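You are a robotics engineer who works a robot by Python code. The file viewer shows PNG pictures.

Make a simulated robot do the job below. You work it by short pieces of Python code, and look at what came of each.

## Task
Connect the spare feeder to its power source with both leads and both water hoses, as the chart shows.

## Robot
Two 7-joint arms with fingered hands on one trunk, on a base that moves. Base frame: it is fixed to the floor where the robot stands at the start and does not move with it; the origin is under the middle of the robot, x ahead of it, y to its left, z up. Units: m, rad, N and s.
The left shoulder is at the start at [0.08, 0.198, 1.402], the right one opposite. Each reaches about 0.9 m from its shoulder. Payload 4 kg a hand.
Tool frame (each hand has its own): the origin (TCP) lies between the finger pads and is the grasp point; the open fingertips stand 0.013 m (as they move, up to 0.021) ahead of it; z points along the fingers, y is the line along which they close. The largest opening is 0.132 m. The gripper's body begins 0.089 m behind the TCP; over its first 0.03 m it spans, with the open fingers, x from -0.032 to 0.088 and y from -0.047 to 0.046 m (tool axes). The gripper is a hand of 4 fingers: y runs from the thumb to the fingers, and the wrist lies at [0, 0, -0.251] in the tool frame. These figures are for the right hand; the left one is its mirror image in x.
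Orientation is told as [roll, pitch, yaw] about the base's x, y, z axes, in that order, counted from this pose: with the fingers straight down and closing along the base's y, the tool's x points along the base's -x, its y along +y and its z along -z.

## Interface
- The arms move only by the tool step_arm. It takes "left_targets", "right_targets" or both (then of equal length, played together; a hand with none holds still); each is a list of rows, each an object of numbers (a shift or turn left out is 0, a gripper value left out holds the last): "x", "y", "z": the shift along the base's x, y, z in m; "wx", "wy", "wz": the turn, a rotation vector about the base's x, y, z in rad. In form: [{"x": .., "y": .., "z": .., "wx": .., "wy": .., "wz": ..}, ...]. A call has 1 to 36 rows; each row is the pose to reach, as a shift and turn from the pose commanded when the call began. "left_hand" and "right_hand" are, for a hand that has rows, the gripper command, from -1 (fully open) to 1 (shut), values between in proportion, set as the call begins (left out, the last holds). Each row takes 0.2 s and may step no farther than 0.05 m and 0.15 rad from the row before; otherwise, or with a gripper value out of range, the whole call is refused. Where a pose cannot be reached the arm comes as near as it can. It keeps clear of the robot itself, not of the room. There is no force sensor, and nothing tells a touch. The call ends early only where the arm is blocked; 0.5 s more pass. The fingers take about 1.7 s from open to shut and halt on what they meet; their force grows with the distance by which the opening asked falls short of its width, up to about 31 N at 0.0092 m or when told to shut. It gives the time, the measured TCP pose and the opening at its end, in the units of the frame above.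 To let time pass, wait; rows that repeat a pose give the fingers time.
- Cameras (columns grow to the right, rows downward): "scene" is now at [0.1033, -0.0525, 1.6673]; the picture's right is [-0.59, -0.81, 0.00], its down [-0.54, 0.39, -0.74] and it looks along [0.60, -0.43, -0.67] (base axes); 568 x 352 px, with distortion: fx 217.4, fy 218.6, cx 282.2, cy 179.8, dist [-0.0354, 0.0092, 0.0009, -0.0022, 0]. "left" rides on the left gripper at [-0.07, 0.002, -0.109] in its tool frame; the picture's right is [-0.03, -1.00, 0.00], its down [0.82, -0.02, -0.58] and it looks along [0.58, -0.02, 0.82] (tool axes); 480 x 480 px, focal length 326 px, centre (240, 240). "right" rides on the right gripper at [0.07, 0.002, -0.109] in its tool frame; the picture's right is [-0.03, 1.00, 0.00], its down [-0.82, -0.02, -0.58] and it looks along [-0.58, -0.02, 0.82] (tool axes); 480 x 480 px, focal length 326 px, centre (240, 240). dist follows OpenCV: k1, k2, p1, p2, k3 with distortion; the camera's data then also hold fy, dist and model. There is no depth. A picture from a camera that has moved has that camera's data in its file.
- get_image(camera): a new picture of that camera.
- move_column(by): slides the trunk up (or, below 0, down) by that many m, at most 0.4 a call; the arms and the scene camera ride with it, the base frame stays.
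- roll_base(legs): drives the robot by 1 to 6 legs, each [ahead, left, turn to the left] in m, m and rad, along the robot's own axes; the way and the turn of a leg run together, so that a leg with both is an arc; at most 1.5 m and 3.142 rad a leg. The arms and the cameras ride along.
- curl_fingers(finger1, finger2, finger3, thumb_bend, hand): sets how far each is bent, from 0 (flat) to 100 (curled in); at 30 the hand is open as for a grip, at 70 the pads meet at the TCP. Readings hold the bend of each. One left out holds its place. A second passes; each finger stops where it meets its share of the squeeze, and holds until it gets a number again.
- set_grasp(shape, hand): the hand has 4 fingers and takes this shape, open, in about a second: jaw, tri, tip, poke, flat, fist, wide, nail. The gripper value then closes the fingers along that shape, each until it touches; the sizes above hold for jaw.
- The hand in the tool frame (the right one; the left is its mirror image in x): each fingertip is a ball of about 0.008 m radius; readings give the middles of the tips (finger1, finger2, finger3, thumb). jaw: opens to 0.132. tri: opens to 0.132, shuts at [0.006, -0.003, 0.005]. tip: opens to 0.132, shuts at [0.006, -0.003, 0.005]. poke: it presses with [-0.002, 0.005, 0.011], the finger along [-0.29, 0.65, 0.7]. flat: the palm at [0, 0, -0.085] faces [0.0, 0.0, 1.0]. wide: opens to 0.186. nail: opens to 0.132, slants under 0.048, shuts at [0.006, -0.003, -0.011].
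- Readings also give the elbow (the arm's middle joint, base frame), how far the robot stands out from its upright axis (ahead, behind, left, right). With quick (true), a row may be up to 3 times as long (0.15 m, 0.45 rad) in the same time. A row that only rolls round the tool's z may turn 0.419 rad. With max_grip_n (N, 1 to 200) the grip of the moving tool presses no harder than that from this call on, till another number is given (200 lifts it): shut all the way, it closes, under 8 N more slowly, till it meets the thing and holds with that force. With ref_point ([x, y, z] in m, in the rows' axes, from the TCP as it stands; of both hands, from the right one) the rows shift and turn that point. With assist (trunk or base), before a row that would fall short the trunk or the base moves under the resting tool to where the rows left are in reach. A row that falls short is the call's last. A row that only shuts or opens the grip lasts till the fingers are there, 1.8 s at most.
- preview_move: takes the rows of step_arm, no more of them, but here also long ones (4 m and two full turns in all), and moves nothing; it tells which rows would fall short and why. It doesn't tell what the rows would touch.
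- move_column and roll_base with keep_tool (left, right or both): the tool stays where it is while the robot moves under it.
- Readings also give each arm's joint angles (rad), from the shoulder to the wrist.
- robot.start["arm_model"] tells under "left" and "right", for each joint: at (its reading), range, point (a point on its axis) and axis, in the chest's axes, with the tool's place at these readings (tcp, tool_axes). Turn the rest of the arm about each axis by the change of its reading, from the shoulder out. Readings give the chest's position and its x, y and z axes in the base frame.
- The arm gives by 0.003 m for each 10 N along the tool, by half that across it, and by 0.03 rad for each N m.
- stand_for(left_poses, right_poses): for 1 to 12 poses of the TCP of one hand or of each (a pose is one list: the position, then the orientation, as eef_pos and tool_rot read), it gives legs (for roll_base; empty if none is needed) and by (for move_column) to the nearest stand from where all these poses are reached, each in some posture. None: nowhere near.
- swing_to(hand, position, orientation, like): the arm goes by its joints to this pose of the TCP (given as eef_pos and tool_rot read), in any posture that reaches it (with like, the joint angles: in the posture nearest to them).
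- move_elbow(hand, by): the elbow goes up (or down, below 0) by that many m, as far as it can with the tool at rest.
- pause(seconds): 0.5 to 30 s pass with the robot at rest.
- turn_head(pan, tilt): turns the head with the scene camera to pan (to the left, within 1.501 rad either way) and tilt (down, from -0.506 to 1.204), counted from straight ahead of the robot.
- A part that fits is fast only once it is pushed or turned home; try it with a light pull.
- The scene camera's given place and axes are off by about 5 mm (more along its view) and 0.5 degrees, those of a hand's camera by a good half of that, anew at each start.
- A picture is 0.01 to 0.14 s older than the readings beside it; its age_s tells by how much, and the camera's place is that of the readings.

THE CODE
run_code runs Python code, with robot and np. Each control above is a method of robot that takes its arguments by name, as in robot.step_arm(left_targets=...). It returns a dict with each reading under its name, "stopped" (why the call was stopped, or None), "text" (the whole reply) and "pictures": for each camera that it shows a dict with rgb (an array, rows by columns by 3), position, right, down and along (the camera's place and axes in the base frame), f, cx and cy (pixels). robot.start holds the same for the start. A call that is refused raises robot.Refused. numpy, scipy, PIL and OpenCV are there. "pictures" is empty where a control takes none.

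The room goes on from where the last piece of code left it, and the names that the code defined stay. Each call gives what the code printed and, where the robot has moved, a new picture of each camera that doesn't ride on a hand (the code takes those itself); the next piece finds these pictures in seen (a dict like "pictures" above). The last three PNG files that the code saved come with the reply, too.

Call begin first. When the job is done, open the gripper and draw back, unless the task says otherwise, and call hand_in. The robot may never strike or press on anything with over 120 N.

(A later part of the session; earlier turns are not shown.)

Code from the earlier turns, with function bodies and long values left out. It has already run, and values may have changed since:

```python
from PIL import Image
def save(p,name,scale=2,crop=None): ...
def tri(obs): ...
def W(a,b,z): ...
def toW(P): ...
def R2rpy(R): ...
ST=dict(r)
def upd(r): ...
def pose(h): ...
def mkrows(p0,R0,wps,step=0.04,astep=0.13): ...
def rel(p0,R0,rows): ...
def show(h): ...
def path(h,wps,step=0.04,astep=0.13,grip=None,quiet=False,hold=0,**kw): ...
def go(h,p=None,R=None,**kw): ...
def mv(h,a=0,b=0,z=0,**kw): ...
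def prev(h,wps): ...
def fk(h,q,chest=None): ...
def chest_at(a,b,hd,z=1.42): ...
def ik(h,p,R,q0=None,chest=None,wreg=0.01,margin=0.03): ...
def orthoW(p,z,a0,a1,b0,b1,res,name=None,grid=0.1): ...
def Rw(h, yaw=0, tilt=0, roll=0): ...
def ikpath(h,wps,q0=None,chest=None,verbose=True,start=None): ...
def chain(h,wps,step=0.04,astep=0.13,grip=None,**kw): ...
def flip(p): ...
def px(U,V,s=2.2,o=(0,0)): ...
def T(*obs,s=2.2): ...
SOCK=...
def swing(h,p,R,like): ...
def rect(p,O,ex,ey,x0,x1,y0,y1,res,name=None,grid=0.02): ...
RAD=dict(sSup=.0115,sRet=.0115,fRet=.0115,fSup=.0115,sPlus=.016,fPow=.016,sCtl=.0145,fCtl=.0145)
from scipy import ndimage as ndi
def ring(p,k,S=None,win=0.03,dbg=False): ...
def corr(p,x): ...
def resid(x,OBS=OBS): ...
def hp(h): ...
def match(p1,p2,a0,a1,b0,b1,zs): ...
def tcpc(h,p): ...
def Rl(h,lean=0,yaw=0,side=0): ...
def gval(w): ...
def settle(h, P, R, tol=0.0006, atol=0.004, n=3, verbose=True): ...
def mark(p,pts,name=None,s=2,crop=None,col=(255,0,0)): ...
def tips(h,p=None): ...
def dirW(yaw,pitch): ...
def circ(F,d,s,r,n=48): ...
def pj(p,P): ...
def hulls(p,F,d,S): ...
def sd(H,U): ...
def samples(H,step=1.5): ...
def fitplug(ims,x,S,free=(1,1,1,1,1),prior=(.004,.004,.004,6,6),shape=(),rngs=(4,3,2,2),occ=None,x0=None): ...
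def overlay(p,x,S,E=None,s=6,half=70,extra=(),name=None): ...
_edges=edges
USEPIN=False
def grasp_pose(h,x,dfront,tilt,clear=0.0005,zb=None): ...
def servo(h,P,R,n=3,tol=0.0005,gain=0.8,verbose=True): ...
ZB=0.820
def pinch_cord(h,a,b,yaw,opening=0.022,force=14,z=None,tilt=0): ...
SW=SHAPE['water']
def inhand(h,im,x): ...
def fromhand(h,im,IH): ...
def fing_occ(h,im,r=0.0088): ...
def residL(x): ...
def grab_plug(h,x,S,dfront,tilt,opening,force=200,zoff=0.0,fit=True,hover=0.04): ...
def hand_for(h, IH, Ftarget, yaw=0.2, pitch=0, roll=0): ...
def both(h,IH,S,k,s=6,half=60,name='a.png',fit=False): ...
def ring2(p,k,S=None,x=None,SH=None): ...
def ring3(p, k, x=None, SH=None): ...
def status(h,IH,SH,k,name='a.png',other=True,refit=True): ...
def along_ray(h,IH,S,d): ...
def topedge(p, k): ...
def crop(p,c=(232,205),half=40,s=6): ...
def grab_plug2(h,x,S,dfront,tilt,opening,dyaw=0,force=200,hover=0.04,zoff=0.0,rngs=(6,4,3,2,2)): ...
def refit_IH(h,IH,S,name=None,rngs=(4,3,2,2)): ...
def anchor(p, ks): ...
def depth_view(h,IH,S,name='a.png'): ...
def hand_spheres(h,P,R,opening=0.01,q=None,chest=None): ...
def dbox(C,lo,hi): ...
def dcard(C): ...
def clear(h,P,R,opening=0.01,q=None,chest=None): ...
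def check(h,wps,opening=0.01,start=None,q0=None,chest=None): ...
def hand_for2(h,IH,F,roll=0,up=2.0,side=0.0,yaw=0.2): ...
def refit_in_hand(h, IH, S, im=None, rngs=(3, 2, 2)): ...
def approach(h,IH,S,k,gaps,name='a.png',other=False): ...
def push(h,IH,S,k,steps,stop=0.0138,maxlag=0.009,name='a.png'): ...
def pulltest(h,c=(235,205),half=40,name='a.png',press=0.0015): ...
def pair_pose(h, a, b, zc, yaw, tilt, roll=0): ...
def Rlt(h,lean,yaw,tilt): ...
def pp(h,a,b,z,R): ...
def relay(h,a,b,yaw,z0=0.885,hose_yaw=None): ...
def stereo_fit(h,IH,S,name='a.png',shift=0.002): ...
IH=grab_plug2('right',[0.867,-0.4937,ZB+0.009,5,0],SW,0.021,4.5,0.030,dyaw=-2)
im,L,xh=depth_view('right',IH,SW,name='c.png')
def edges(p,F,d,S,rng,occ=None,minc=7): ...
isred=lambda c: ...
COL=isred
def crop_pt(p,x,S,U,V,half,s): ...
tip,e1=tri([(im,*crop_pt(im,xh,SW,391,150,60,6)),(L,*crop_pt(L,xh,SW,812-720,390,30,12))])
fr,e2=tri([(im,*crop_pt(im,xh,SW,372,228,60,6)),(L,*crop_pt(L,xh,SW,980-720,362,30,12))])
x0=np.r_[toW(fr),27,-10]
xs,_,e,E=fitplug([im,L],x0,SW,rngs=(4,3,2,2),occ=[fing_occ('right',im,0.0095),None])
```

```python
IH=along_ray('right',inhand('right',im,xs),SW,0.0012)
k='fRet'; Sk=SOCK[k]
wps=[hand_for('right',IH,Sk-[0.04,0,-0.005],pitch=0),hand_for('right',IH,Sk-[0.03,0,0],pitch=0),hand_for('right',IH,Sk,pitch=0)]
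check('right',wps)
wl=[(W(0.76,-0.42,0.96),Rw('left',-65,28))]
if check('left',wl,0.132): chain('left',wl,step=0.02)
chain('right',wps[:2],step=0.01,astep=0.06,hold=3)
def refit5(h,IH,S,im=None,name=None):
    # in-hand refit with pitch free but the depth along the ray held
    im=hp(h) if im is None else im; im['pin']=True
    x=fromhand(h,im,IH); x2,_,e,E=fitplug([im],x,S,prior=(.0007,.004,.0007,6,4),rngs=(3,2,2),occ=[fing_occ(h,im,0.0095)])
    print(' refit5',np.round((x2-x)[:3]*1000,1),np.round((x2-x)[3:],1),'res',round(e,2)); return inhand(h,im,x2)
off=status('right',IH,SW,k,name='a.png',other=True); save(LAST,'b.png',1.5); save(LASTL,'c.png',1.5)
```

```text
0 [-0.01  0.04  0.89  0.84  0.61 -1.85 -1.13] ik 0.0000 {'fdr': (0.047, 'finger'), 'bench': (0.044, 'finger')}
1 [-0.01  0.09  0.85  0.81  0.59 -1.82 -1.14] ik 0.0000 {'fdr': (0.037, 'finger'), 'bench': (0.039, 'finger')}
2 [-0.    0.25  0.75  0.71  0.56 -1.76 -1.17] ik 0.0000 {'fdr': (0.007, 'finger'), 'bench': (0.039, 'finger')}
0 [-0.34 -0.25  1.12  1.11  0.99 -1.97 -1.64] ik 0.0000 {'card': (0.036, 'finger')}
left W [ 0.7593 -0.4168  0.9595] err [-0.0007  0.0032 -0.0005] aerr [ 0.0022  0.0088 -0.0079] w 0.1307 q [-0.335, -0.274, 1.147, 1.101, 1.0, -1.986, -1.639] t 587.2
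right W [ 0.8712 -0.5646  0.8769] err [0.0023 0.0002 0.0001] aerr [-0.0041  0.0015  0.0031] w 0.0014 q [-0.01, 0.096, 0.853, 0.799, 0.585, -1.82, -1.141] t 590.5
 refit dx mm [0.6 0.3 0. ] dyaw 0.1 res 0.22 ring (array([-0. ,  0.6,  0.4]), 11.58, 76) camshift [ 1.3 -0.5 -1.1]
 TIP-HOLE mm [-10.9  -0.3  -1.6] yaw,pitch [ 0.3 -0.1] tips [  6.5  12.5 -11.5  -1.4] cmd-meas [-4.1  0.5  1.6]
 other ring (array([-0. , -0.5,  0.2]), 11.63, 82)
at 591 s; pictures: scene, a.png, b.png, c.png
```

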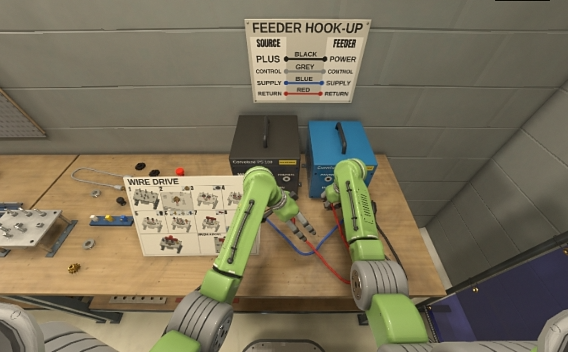

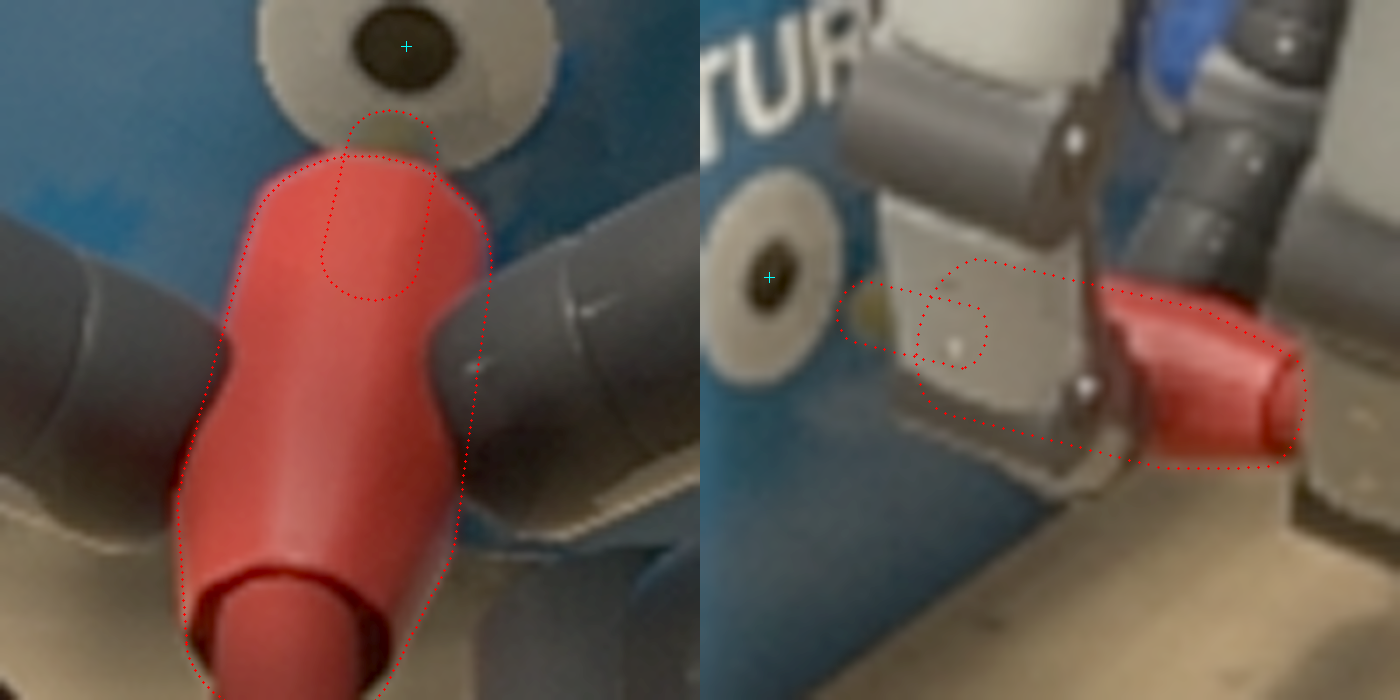

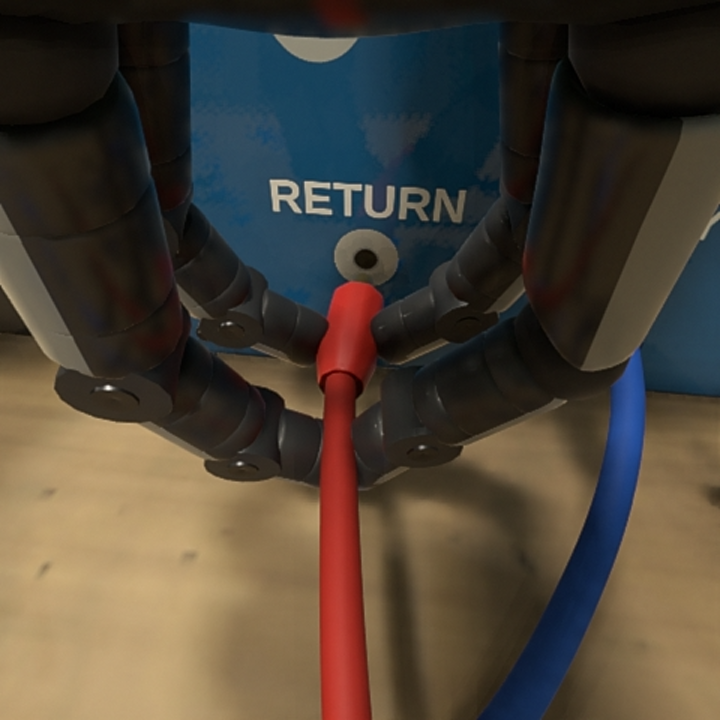

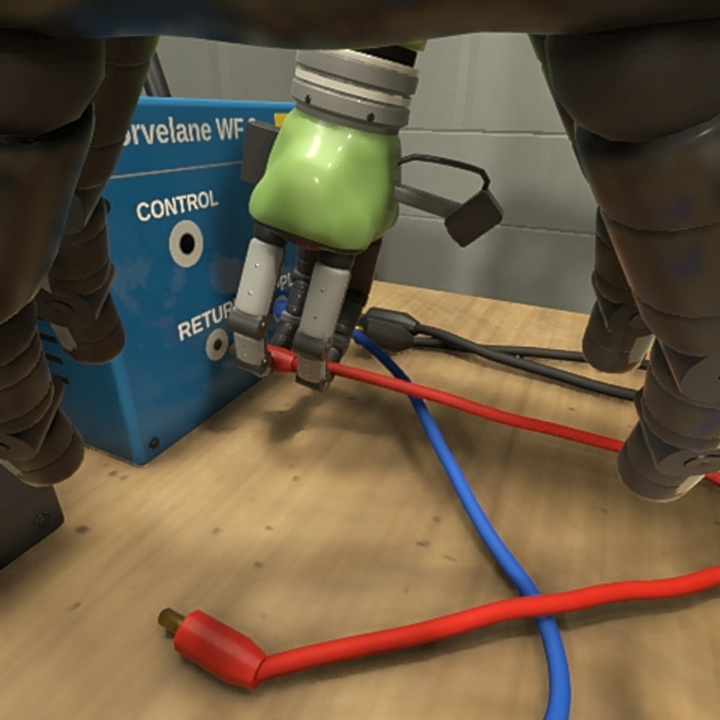

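```python
RAD['fRet']=0.01154
IH=refit5('right',IH,SW)
off=approach('right',IH,SW,k,[0.005,0.002],other=True)
```

```text
refit5 [0.1 0.1 0.2] [-0. -1.] res 0.3
 ring (array([0. , 0.6, 0.4]), 11.59, 74) camshift [ 0.5 -0.6 -0.7]
 TIP-HOLE mm [-11.7  -0.3  -1.2] yaw,pitch [ 0.3 -1.1] tips [  6.5  12.5 -11.5  -1.4] cmd-meas [-3.3  0.6  1.1]
 ring (array([0. , 0.6, 0.3]), 11.48, 65) camshift [-0.6 -0.7  0.1]
 TIP-HOLE mm [-5.7 -1.   0.5] yaw,pitch [ 0.4 -1.1] tips [  6.5  12.5 -11.5  -1.4] cmd-meas [-2.5  1.6  0.4]
 ring (array([-0. , -0.7,  0.1]), 11.46, 64) camshift [-0.9  0.6  0.5]
 TIP-HOLE mm [-2.8  0.5 -0.3] yaw,pitch [ 0.3 -1.2] tips [  6.5  12.5 -11.5  -1.4] cmd-meas [-1.7  0.9  0.7]
 other ring (array([ 0. , -0.9,  0.2]), 11.71, 66)
at 593 s; pictures: scene, a.png
```

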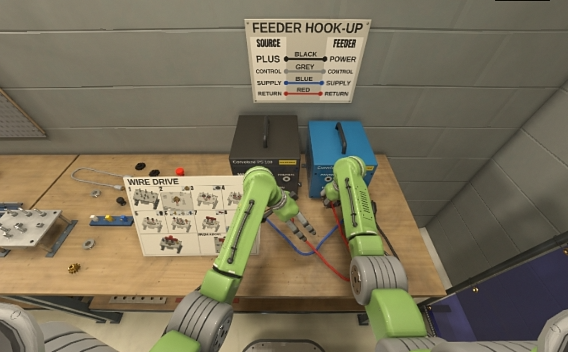

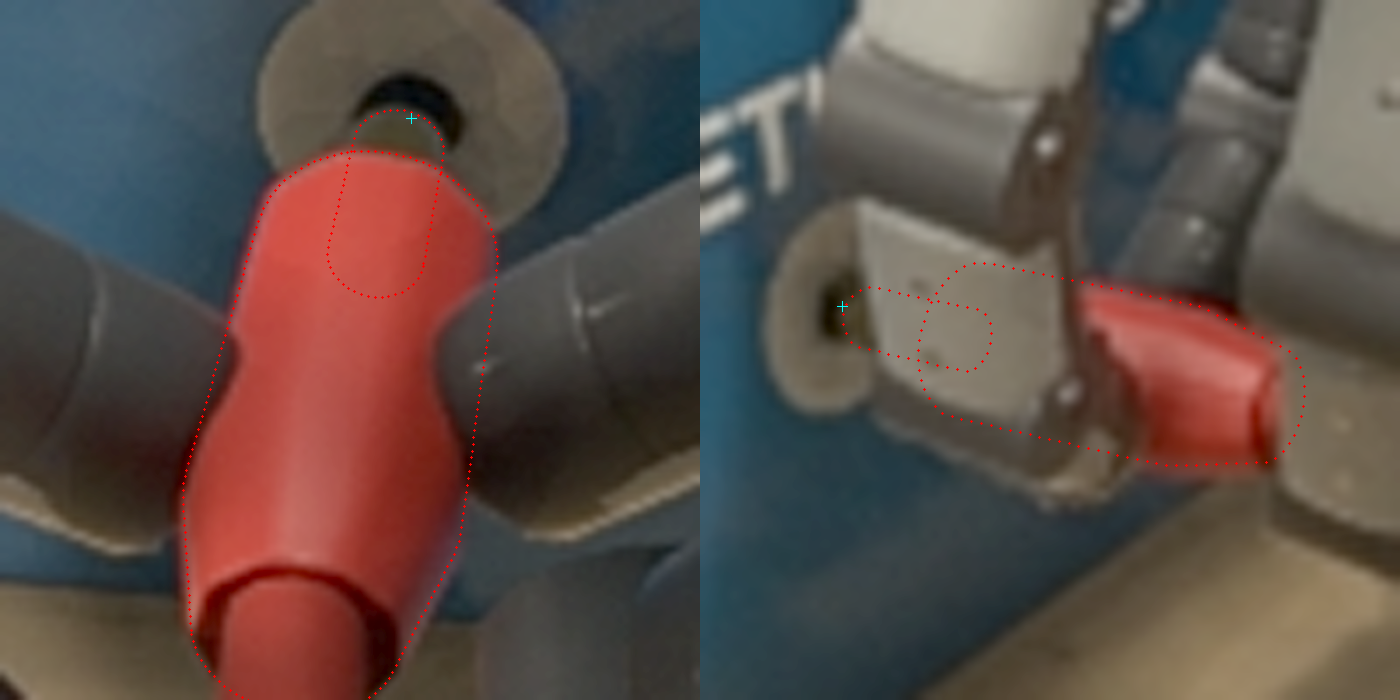

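```python
mv('right',a=0.002,b=-0.0005,z=0.0007,step=0.002,hold=3,quiet=True)
off=status('right',IH,SW,k,name='b.png',other=True)
off=push('right',IH,SW,k,[0.003,0.003])
```

```text
refit dx mm [-0.3  0.1  0. ] dyaw 0.6 res 0.20 ring (array([0. , 0.4, 0.2]), 11.53, 62) camshift [-0.1 -0.4 -0.1]
 TIP-HOLE mm [-1.  -0.2 -0.2] yaw,pitch [ 0.3 -1.1] tips [  6.5  12.5 -11.5  -1.4] cmd-meas [-1.5  1.1  1.4]
 other ring (array([-0. , -0.9,  0.2]), 11.83, 65)
 refit dx mm [-0.2  0.1  0. ] dyaw 0.1 res 0.21 ring (array([-0. ,  0.5,  1.4]), 11.36, 60) camshift [-1.8 -0.7 -0.2]
 TIP-HOLE mm [ 2.2 -0.1 -0.6] yaw,pitch [ 0.3 -1.1] tips [  6.5  14.1 -11.5  -1.4] cmd-meas [-1.7  1.   1.8]
  lag -2.0 aerr [-4.1  1.5  3.1]
 refit dx mm [-0.2  0.2  0. ] dyaw 0.1 res 0.18 ring (array([0. , 0.4, 2. ]), 11.48, 57) camshift [-0.6 -0.5 -1.6]
 TIP-HOLE mm [ 4.3 -0.1 -0.4] yaw,pitch [ 0.3 -1.1] tips [  6.5  14.1 -11.5  -1.4] cmd-meas [-0.8  1.1  1.6]
  lag -0.1 aerr [-4.1  1.5  3.1]
at 596 s; pictures: scene, b.png, a.png
```

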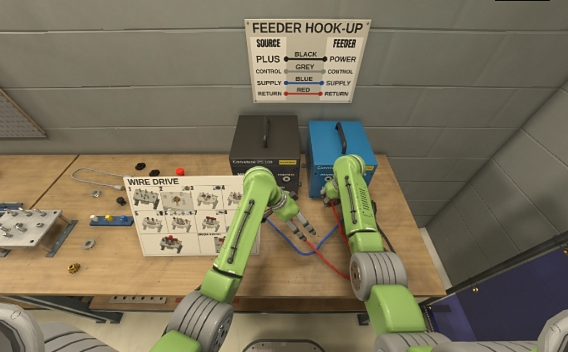

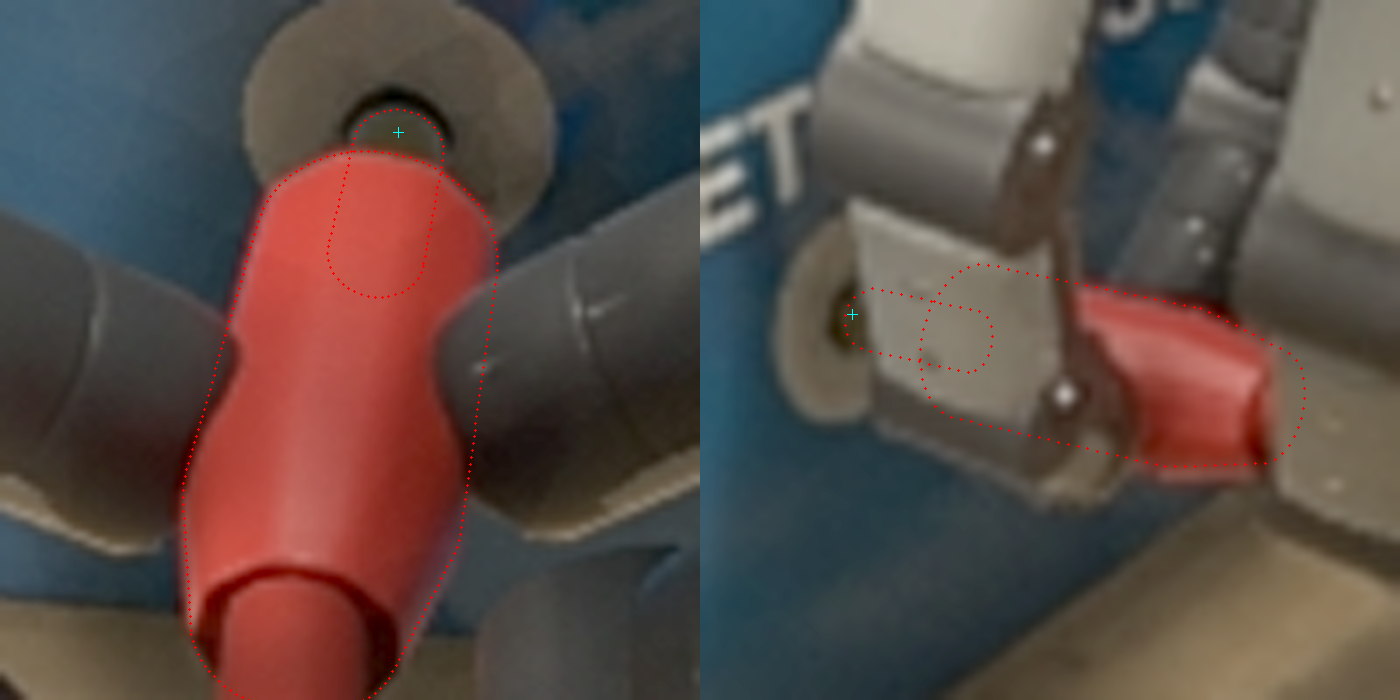

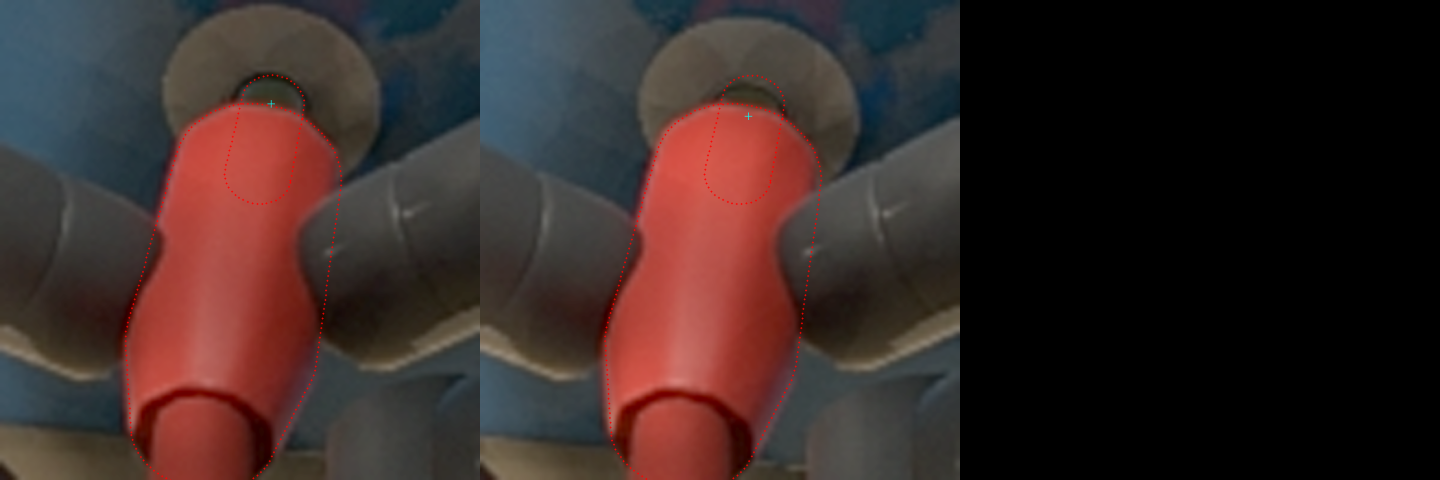

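```python
mv('right',z=0.0003,hold=1,quiet=True)
off=push('right',IH,SW,k,[0.004,0.004,0.003,0.002,0.002,0.002,0.002],stop=0.0145)
```

```text
refit dx mm [-0.4  0.2  0. ] dyaw 0.0 res 0.26 ring (array([ 0. ,  0. , -0.5]), 11.44, 50) camshift [-1.  -0.2  1.2]
 TIP-HOLE mm [ 8.4 -0.2  0.2] yaw,pitch [ 0.3 -1.1] tips [  6.5  14.1 -11.5  -1.4] cmd-meas [-0.9  1.1  1.2]
  lag -1.5 aerr [-4.3  2.4  3.1]
 refit dx mm [-0.4  0.4  0. ] dyaw 0.2 res 0.16 ring (array([0. , 0.9, 1. ]), 11.52, 50) camshift [-0.2 -0.9 -0.9]
 TIP-HOLE mm [10.2 -0.4 -0.2] yaw,pitch [ 0.5 -1.2] tips [  6.5  14.1 -11.5  -1.4] cmd-meas [1.3 1.6 1.5]
  lag 0.8 aerr [-3.6  4.6  5.3]
 refit dx mm [0.3 0.8 0. ] dyaw 0.7 res 0.11 ring (array([-0. ,  1.7, -0.4]), 11.5, 52) camshift [-0.3 -1.7  0.6]
 TIP-HOLE mm [11.9 -0.6 -1.5] yaw,pitch [ 0.6 -1.3] tips [  6.5  14.1 -11.2  -1.4] cmd-meas [2.6 1.8 2.8]
  lag 1.9 aerr [-5.9  6.2  7.9]
 refit dx mm [-0.3  0.3  0. ] dyaw 0.1 res 0.23 ring None camshift [0. 0. 0.]
 TIP-HOLE mm [14.9  0.4 -1.2] yaw,pitch [ 0.6 -1.3] tips [  6.5  14.1 -12.8  -1.4] cmd-meas [1.6 0.8 2.5]
  lag 2.0 aerr [-5.4  3.3  3.9]
at 602 s; pictures: scene, a.png
```

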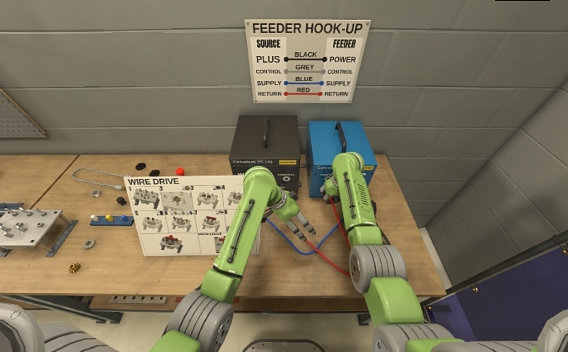

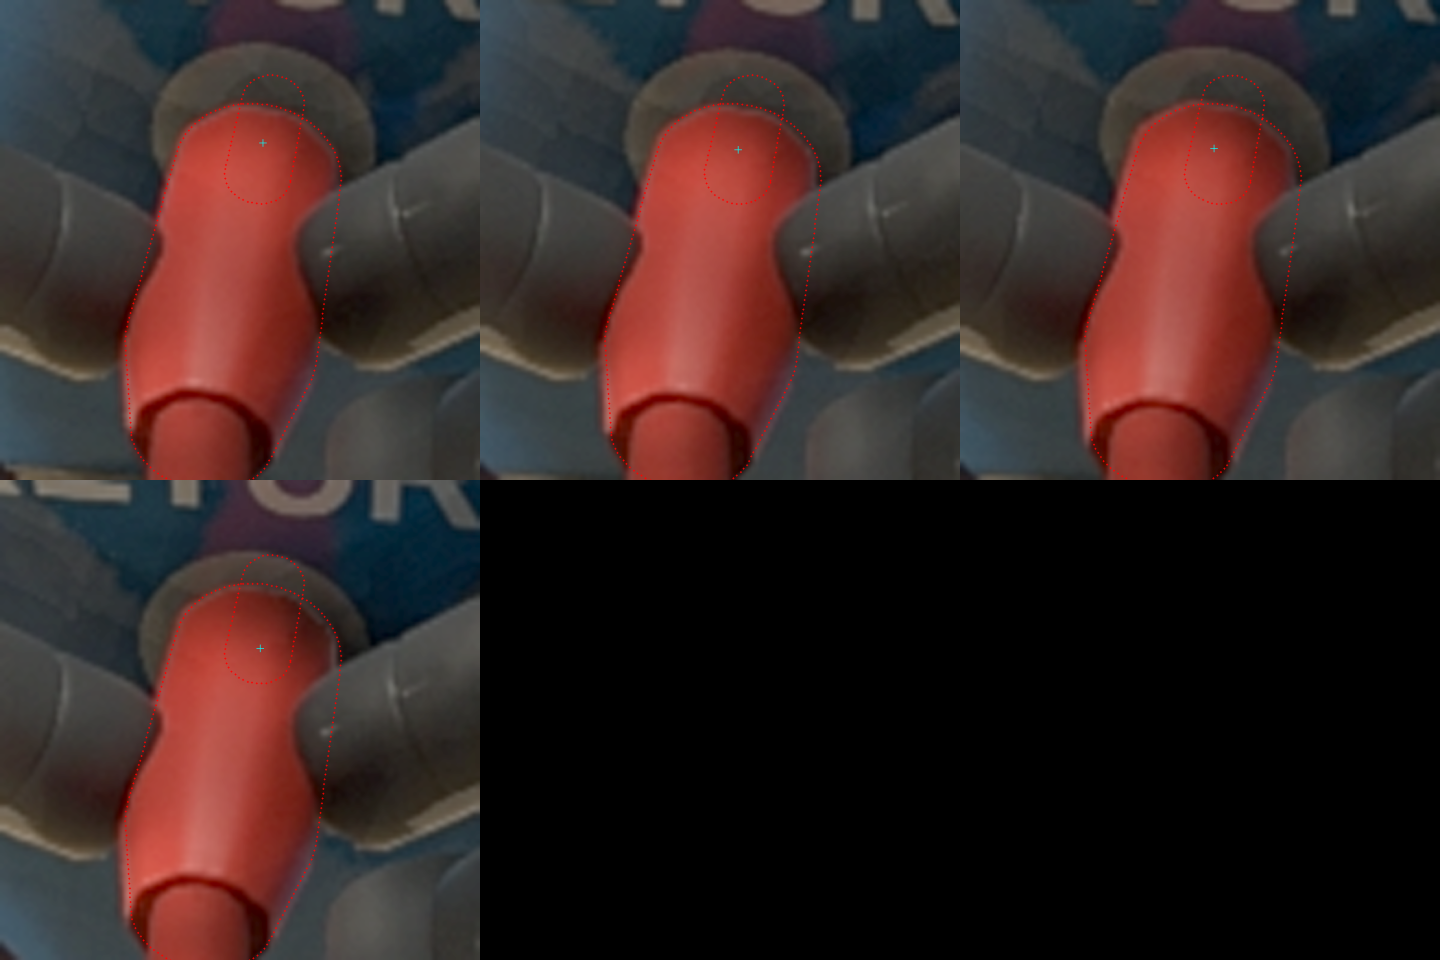

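```python
pulltest('right',c=(240,205),press=0.003)
go('right',grip=gval(0.036),hold=5,quiet=True)
mv('right',a=-0.012,z=0.03,step=0.008,quiet=True); mv('right',a=-0.03,z=0.05,b=-0.02,step=0.02)
L=hp('left'); overlay(L,np.r_[SOCK[k],0.2,0],SW,None,half=40,s=9,name='b.png'); save(L,'c.png',1.5)
```

```text
pressed: at 0.8988 lag 4.6
pulled: at 0.8992 lag -4.5
right W [ 0.8624 -0.5841  0.9572] err [ 0.0062 -0.     -0.0013] aerr [-0.0061  0.0012  0.0026] w 0.0372 q [0.03, 0.033, 1.073, 0.834, 0.74, -2.101, -1.03] t 612.4
at 612 s; pictures: scene, a.png, b.png, c.png
```

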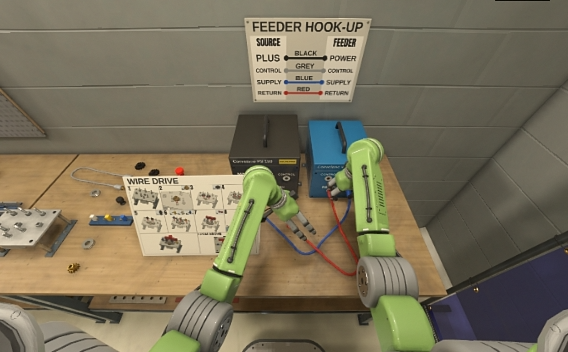

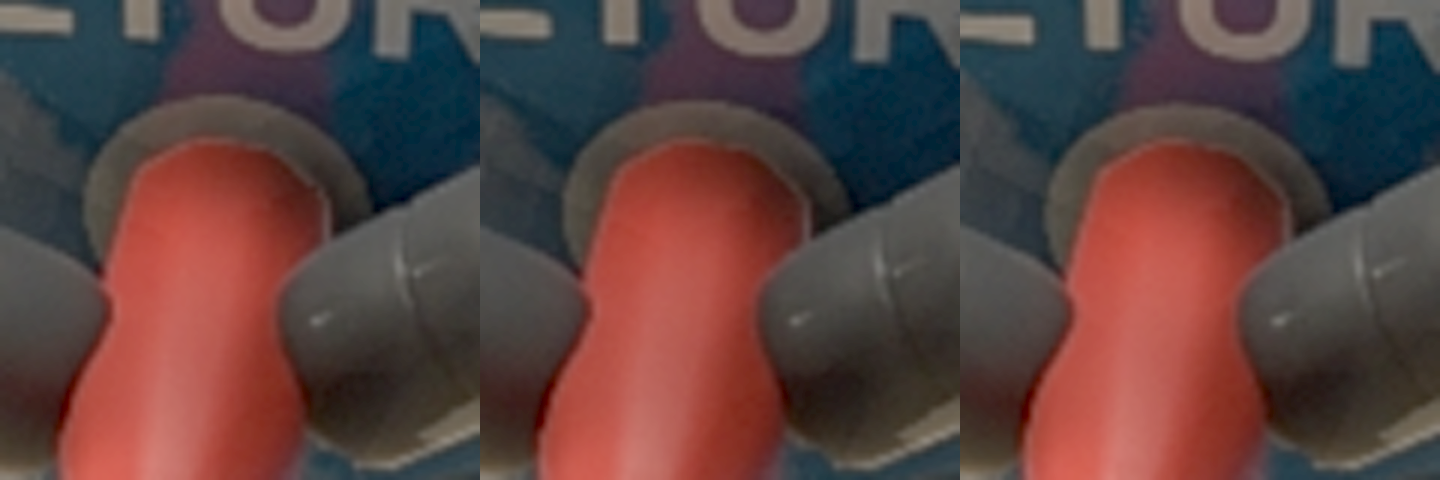

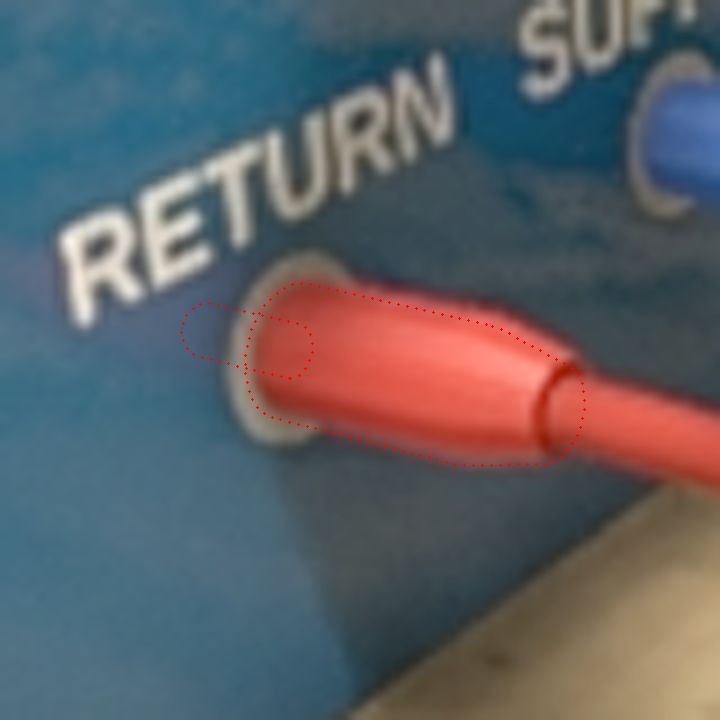

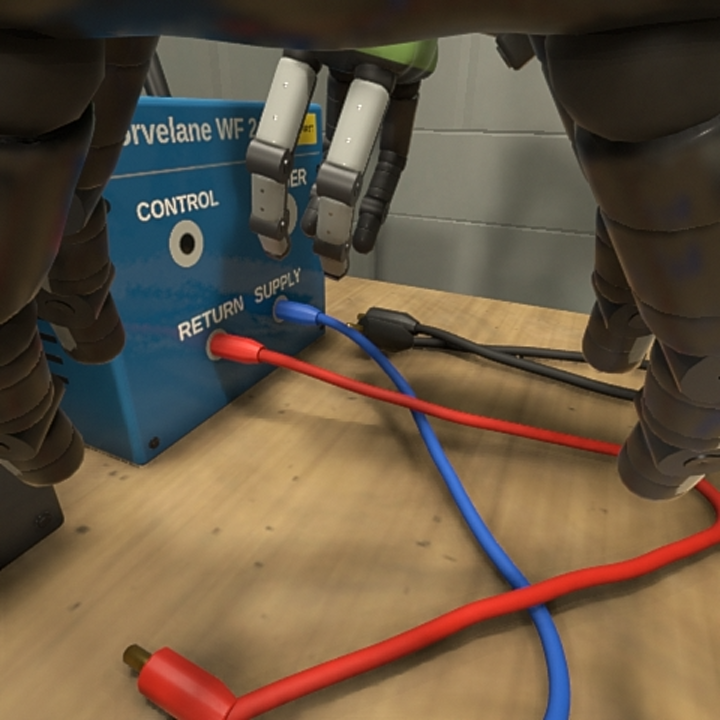

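```python
wl=[(W(0.70,-0.39,1.0),Rw('left',-60,38)),(W(0.66,-0.30,1.06),Rw('left',-50,45))]
if check('left',wl,0.132): chain('left',wl,step=0.03)
wr=[(W(0.80,-0.50,0.95),Rw('right',5,5)),(W(0.785,-0.43,0.915),Rw('right',0,2))]
if check('right',wr,0.09): chain('right',wr,grip=gval(0.09),hold=2)
im=hp('right'); save(im,'a.png',1.5); orthoW(im,ZB+0.009,0.74,0.91,-0.52,-0.34,0.0002,'b.png',grid=0.01);
```

```text
0 [-0.27 -0.66  1.23  1.5   1.06 -1.91 -1.62] ik 0.0000 {'card': (0.038, 'finger')}
1 [ 0.06 -0.99  1.29  1.87  1.26 -1.99 -1.64] ik 0.0000 {'card': (0.032, 'finger')}
left W [ 0.658  -0.297   1.0597] err [-0.002   0.003  -0.0003] aerr [ 0.0028  0.0051 -0.007 ] w 0.1307 q [0.082, -0.984, 1.306, 1.887, 1.312, -2.053, -1.604] t 614.4
0 [-0.15 -0.08  1.27  0.73  0.85 -2.32 -0.66] ik 0.0000 {'fdr': (0.057, 'finger')}
1 [-0.31 -0.02  1.19  0.65  0.79 -2.24 -0.47] ik 0.0000 {}
right W [ 0.7885 -0.4292  0.9127] err [ 0.0035  0.0008 -0.0023] aerr [0.001  0.0039 0.004 ] w 0.0872 q [-0.309, -0.012, 1.19, 0.63, 0.782, -2.224, -0.476] t 616.2
at 616 s; pictures: scene, a.png, b.png
```

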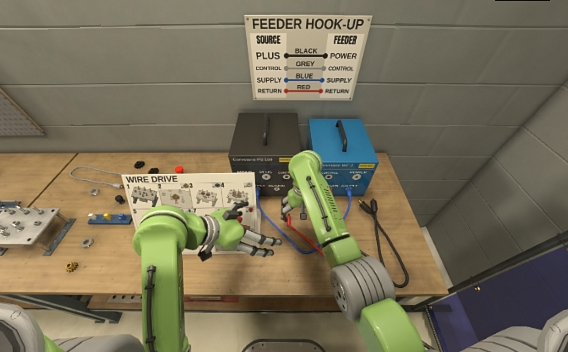

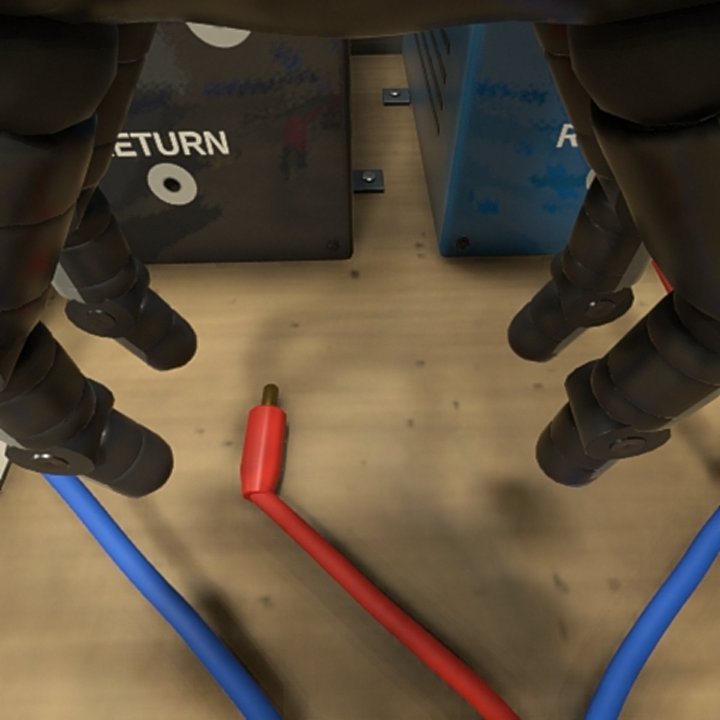

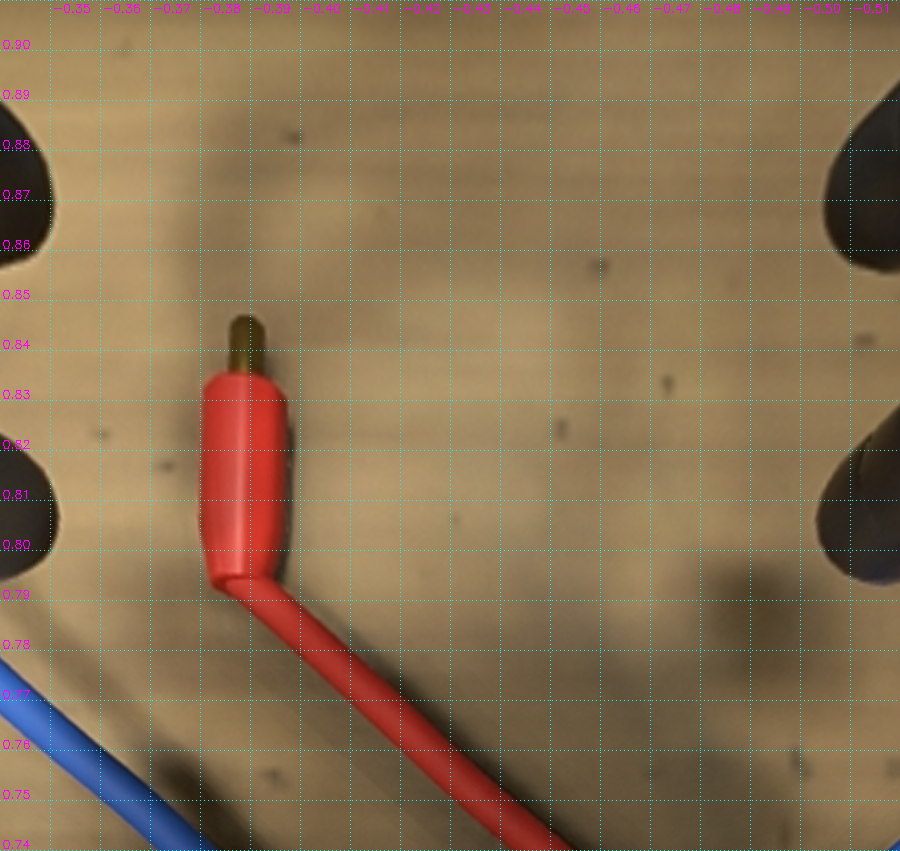

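```python
def curl(h,**kw):
    r=upd(robot.curl_fingers(hand=h,**kw)); print(ST[h+'_bend'],np.round(ST[h+'_fingertips'],4).tolist())
def grab_front(h,x,S,dfront,tilt,bends,zoff=0.0,hover=0.04,rngs=(6,4,3,2,2),half=60,dyaw=0):
    x=np.array(x,float); os_=[]; sc=480//(2*half)
    def gp(x):
        c=W(*x[:3])-dirW(x[3],0)*dfront; y=x.copy(); y[3]+=dyaw; y[:3]=toW(c+dirW(y[3],0)*dfront); return grasp_pose(h,y,dfront,tilt,clear=zoff)
    PG,RG=gp(x)
    curl(h,finger1=bends[0],finger2=bends[1],finger3=bends[2],thumb_bend=bends[3])
    if not chain(h,[(PG+[0,0,hover],RG)],hold=2,step=0.025,quiet=True): return None
    im=hp(h)
    x,_,e,E=fitplug([im],x,S,free=(1,1,0,1,0),rngs=rngs,occ=[fing_occ(h,im)]); print(x,e); os_.append(overlay(im,x,S,E[0],half=half,s=sc))
    PG,RG=gp(x); print(toW(PG))
    chain(h,[(PG+[0,0,0.014],RG)],hold=2,step=0.012,quiet=True)
    im=hp(h); p,Rm=tcpc(h,im); p=(p+pose(h)[0])/2; err=PG+[0,0,0.014]-p; print('err',toW(err)*1000); err[2]=0
    chain(h,[(PG+err*0.8+[0,0,-0.001],RG)],hold=2,step=0.004)
    im=hp(h); print(toW(tcpc(h,im)[0])); save(im,'c.png',1.5)
    x,_,e,E=fitplug([im],x,S,free=(1,1,0,1,0),occ=[fing_occ(h,im)]); print(x,e); os_.append(overlay(im,x,S,E[0],half=half,s=sc,extra=tips(h,im)))
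    curl(h,finger2=85,finger3=85); upd(robot.pause(seconds=0.6))
    im=hp(h)
    x,_,e,E=fitplug([im],x,S,free=(1,1,0,1,0),rngs=rngs,occ=[fing_occ(h,im)]); print(x,e); os_.append(overlay(im,x,S,E[0],half=half,s=sc,extra=tips(h,im)))
    IH=inhand(h,im,x); print('IH',IH)
    mv(h,z=0.03,step=0.008,hold=3,quiet=True); im=hp(h); print(ST[h+'_fingertips'],ST[h+'_bend'])
    os_.append(overlay(im,fromhand(h,im,IH),S,None,half=half,s=sc))
    Image.fromarray(np.vstack([np.hstack(os_[:2]),np.hstack(os_[2:])])).save('a.png'); save(im,'b.png',1.5)
    return IH
IH=grab_front('right',[0.830,-0.3888,ZB+0.009,-1.5,0],SW,0.020,4,(62,60,60,45))
```

```text
[62.0, 60.0, 60.0, 46.0] [[0.0186, 0.0218, 0.0045], [-0.0176, 0.0256, 0.0046], [-0.0187, -0.0251, 0.006], [0.0185, -0.0501, 0.0057]]
[ 0.8296 -0.3897  0.829  -1.5189  0.    ] 0.14504902073588255
[ 0.7913 -0.3886  0.8347]
err [-1.2489 -0.6525  0.8599]
right W [ 0.7943 -0.3883  0.8368] err [0.004  0.0008 0.0031] aerr [0.0042 0.0067 0.0058] w 0.0554 q [-0.393, 0.08, 0.939, 0.618, 0.595, -1.918, -0.539] t 621.6
[ 0.7933 -0.3881  0.8355]
[ 0.8315 -0.3886  0.829  -1.4621  0.    ] 0.1534751158122276
[62.0, 69.0, 68.0, 46.0] [[0.0186, 0.0221, 0.0049], [-0.0178, 0.0121, 0.0013], [-0.0176, -0.0124, 0.0011], [0.0185, -0.0501, 0.0057]]
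[ 0.8313 -0.3891  0.829  -0.9414  0.    ] 0.12612798811954917
IH (array([-0.0369,  0.0009,  0.008 ]), array([-0.9978,  0.0026,  0.0658]))
[[0.0181, 0.0206, 0.0049], [-0.0178, 0.0121, 0.0013], [-0.0176, -0.0124, 0.0011], [0.0185, -0.0501, 0.0057]] [62.0, 69.0, 68.0, 46.0]
at 625 s; pictures: scene, c.png, a.png, b.png
```

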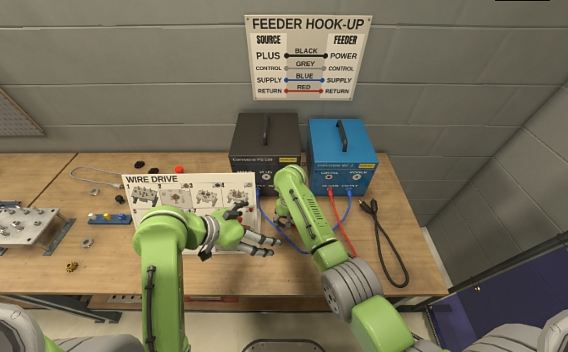

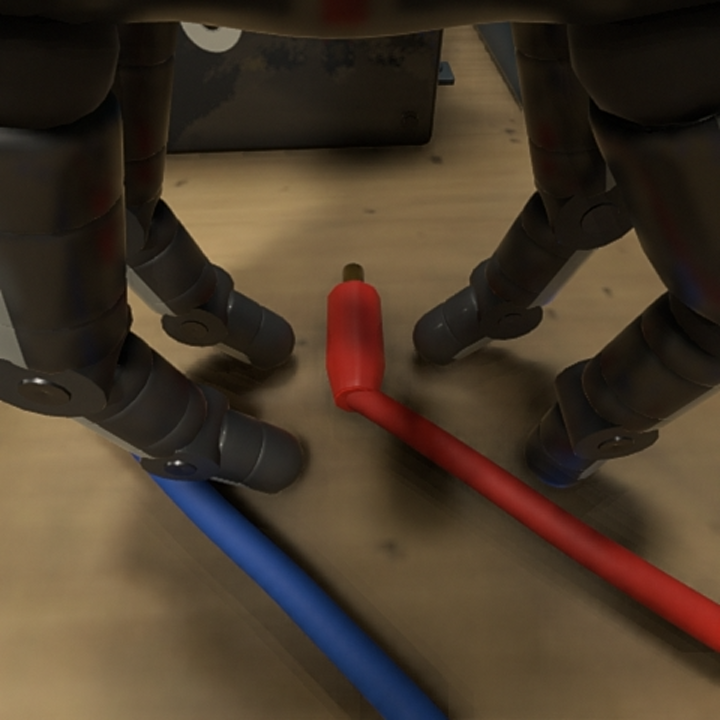

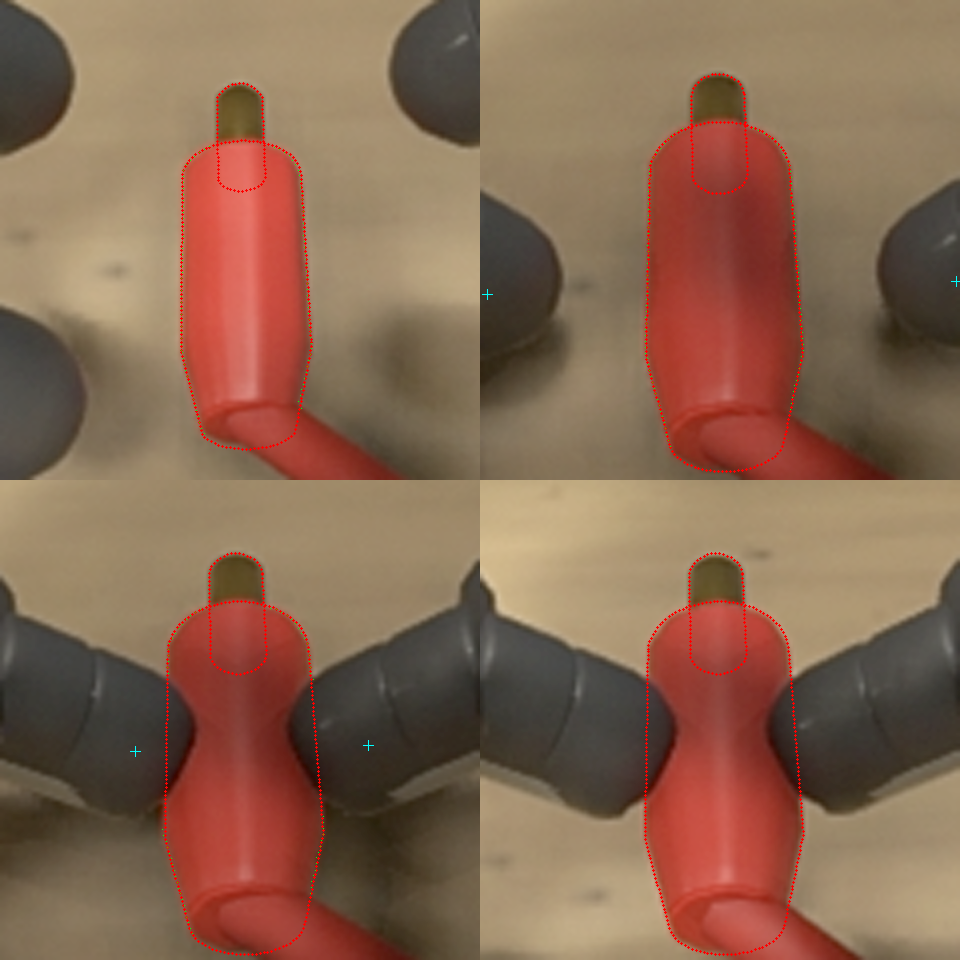

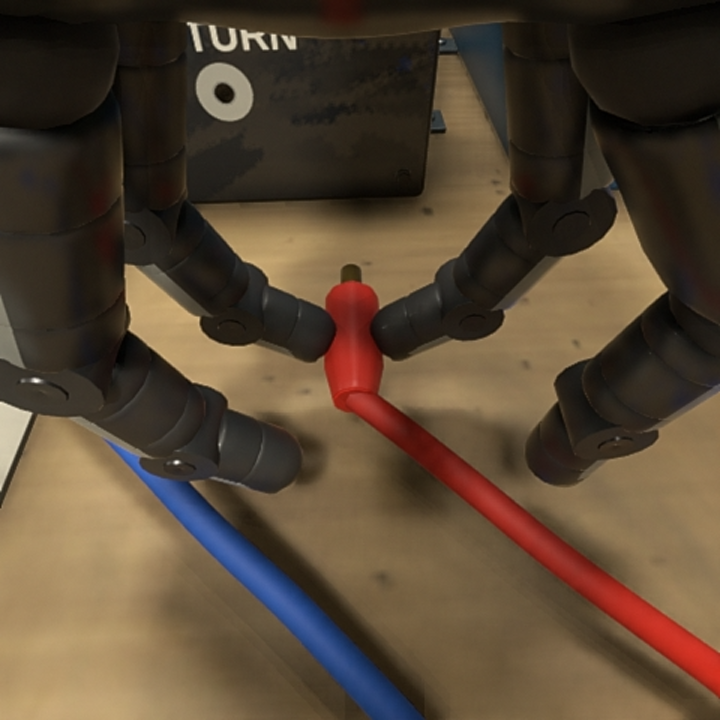

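```python
FREE=['sRet','sPlus','sCtl','fCtl','fPow']
chain('right',[(W(0.81,-0.45,0.91),Rw('right',10,4)),(W(0.82,-0.52,0.925),Rw('right',36,4))],step=0.012,hold=2)
chain('left',[(W(0.70,-0.39,0.98),Rw('left',-58,40))],step=0.03,hold=2)
im,L,xh=depth_view('right',IH,SW,name='a.png'); print(xh, ST['right_fingertips'])
```

```text
right W [ 0.8228 -0.5199  0.9247] err [ 0.0028  0.0001 -0.0003] aerr [-0.0008  0.0029 -0.0013] w 0.0552 q [-0.091, 0.049, 1.098, 0.714, 0.853, -2.264, -1.283] t 628.2
left W [ 0.6994 -0.389   0.9826] err [-0.0006  0.001   0.0026] aerr [ 0.001   0.0024 -0.0026] w 0.1307 q [-0.251, -0.667, 1.147, 1.581, 1.04, -1.84, -1.646] t 630.0
 anchor ['sRet'] [ 0.9 -0.2  0.7]
 anchor ['fCtl'] [-0.6 -0.4 -1.1]
[ 0.8522 -0.4961  0.9189 36.0057  0.0881] [[0.0181, 0.0206, 0.0049], [-0.0181, 0.0064, -0.0012], [-0.0179, -0.0066, -0.0001], [0.0185, -0.0501, 0.0057]]
at 630 s; pictures: scene, a.png
```

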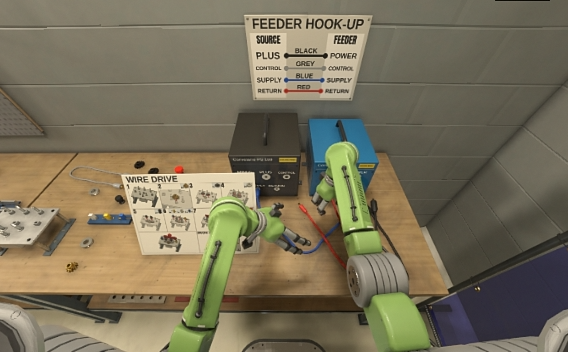

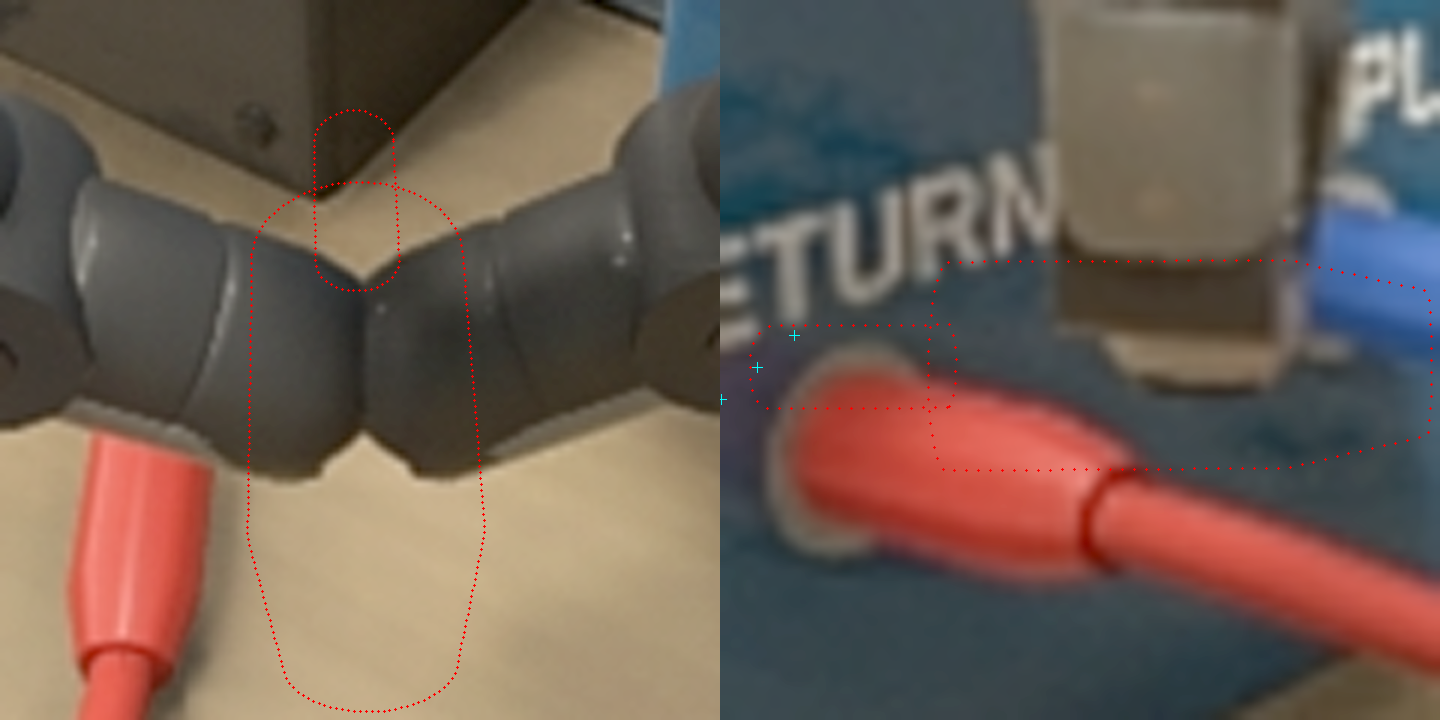

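```python
chain('left',[(W(0.66,-0.30,1.06),Rw('left',-50,45))],step=0.03)
go('right',grip=gval(0.07),hold=4,quiet=True)
chain('right',[(W(0.81,-0.47,0.915),Rw('right',36,2))],hold=2)
im=hp('right'); save(im,'a.png',1.5); orthoW(im,ZB+0.009,0.77,0.93,-0.53,-0.35,0.0002,'b.png',grid=0.01); save(hp('left'),'c.png',1.5)
```

```text
left W [ 0.6586 -0.2964  1.059 ] err [-0.0014  0.0036 -0.001 ] aerr [ 0.0023  0.001  -0.0072] w 0.1307 q [0.086, -0.981, 1.302, 1.883, 1.309, -2.046, -1.613] t 631.7
right W [ 0.8128 -0.4689  0.9139] err [ 0.0028  0.0011 -0.0011] aerr [-0.0035  0.0048 -0.0033] w 0.0701 q [-0.208, 0.073, 1.082, 0.665, 0.819, -2.246, -1.182] t 634.3
at 634 s; pictures: scene, a.png, b.png, c.png
```

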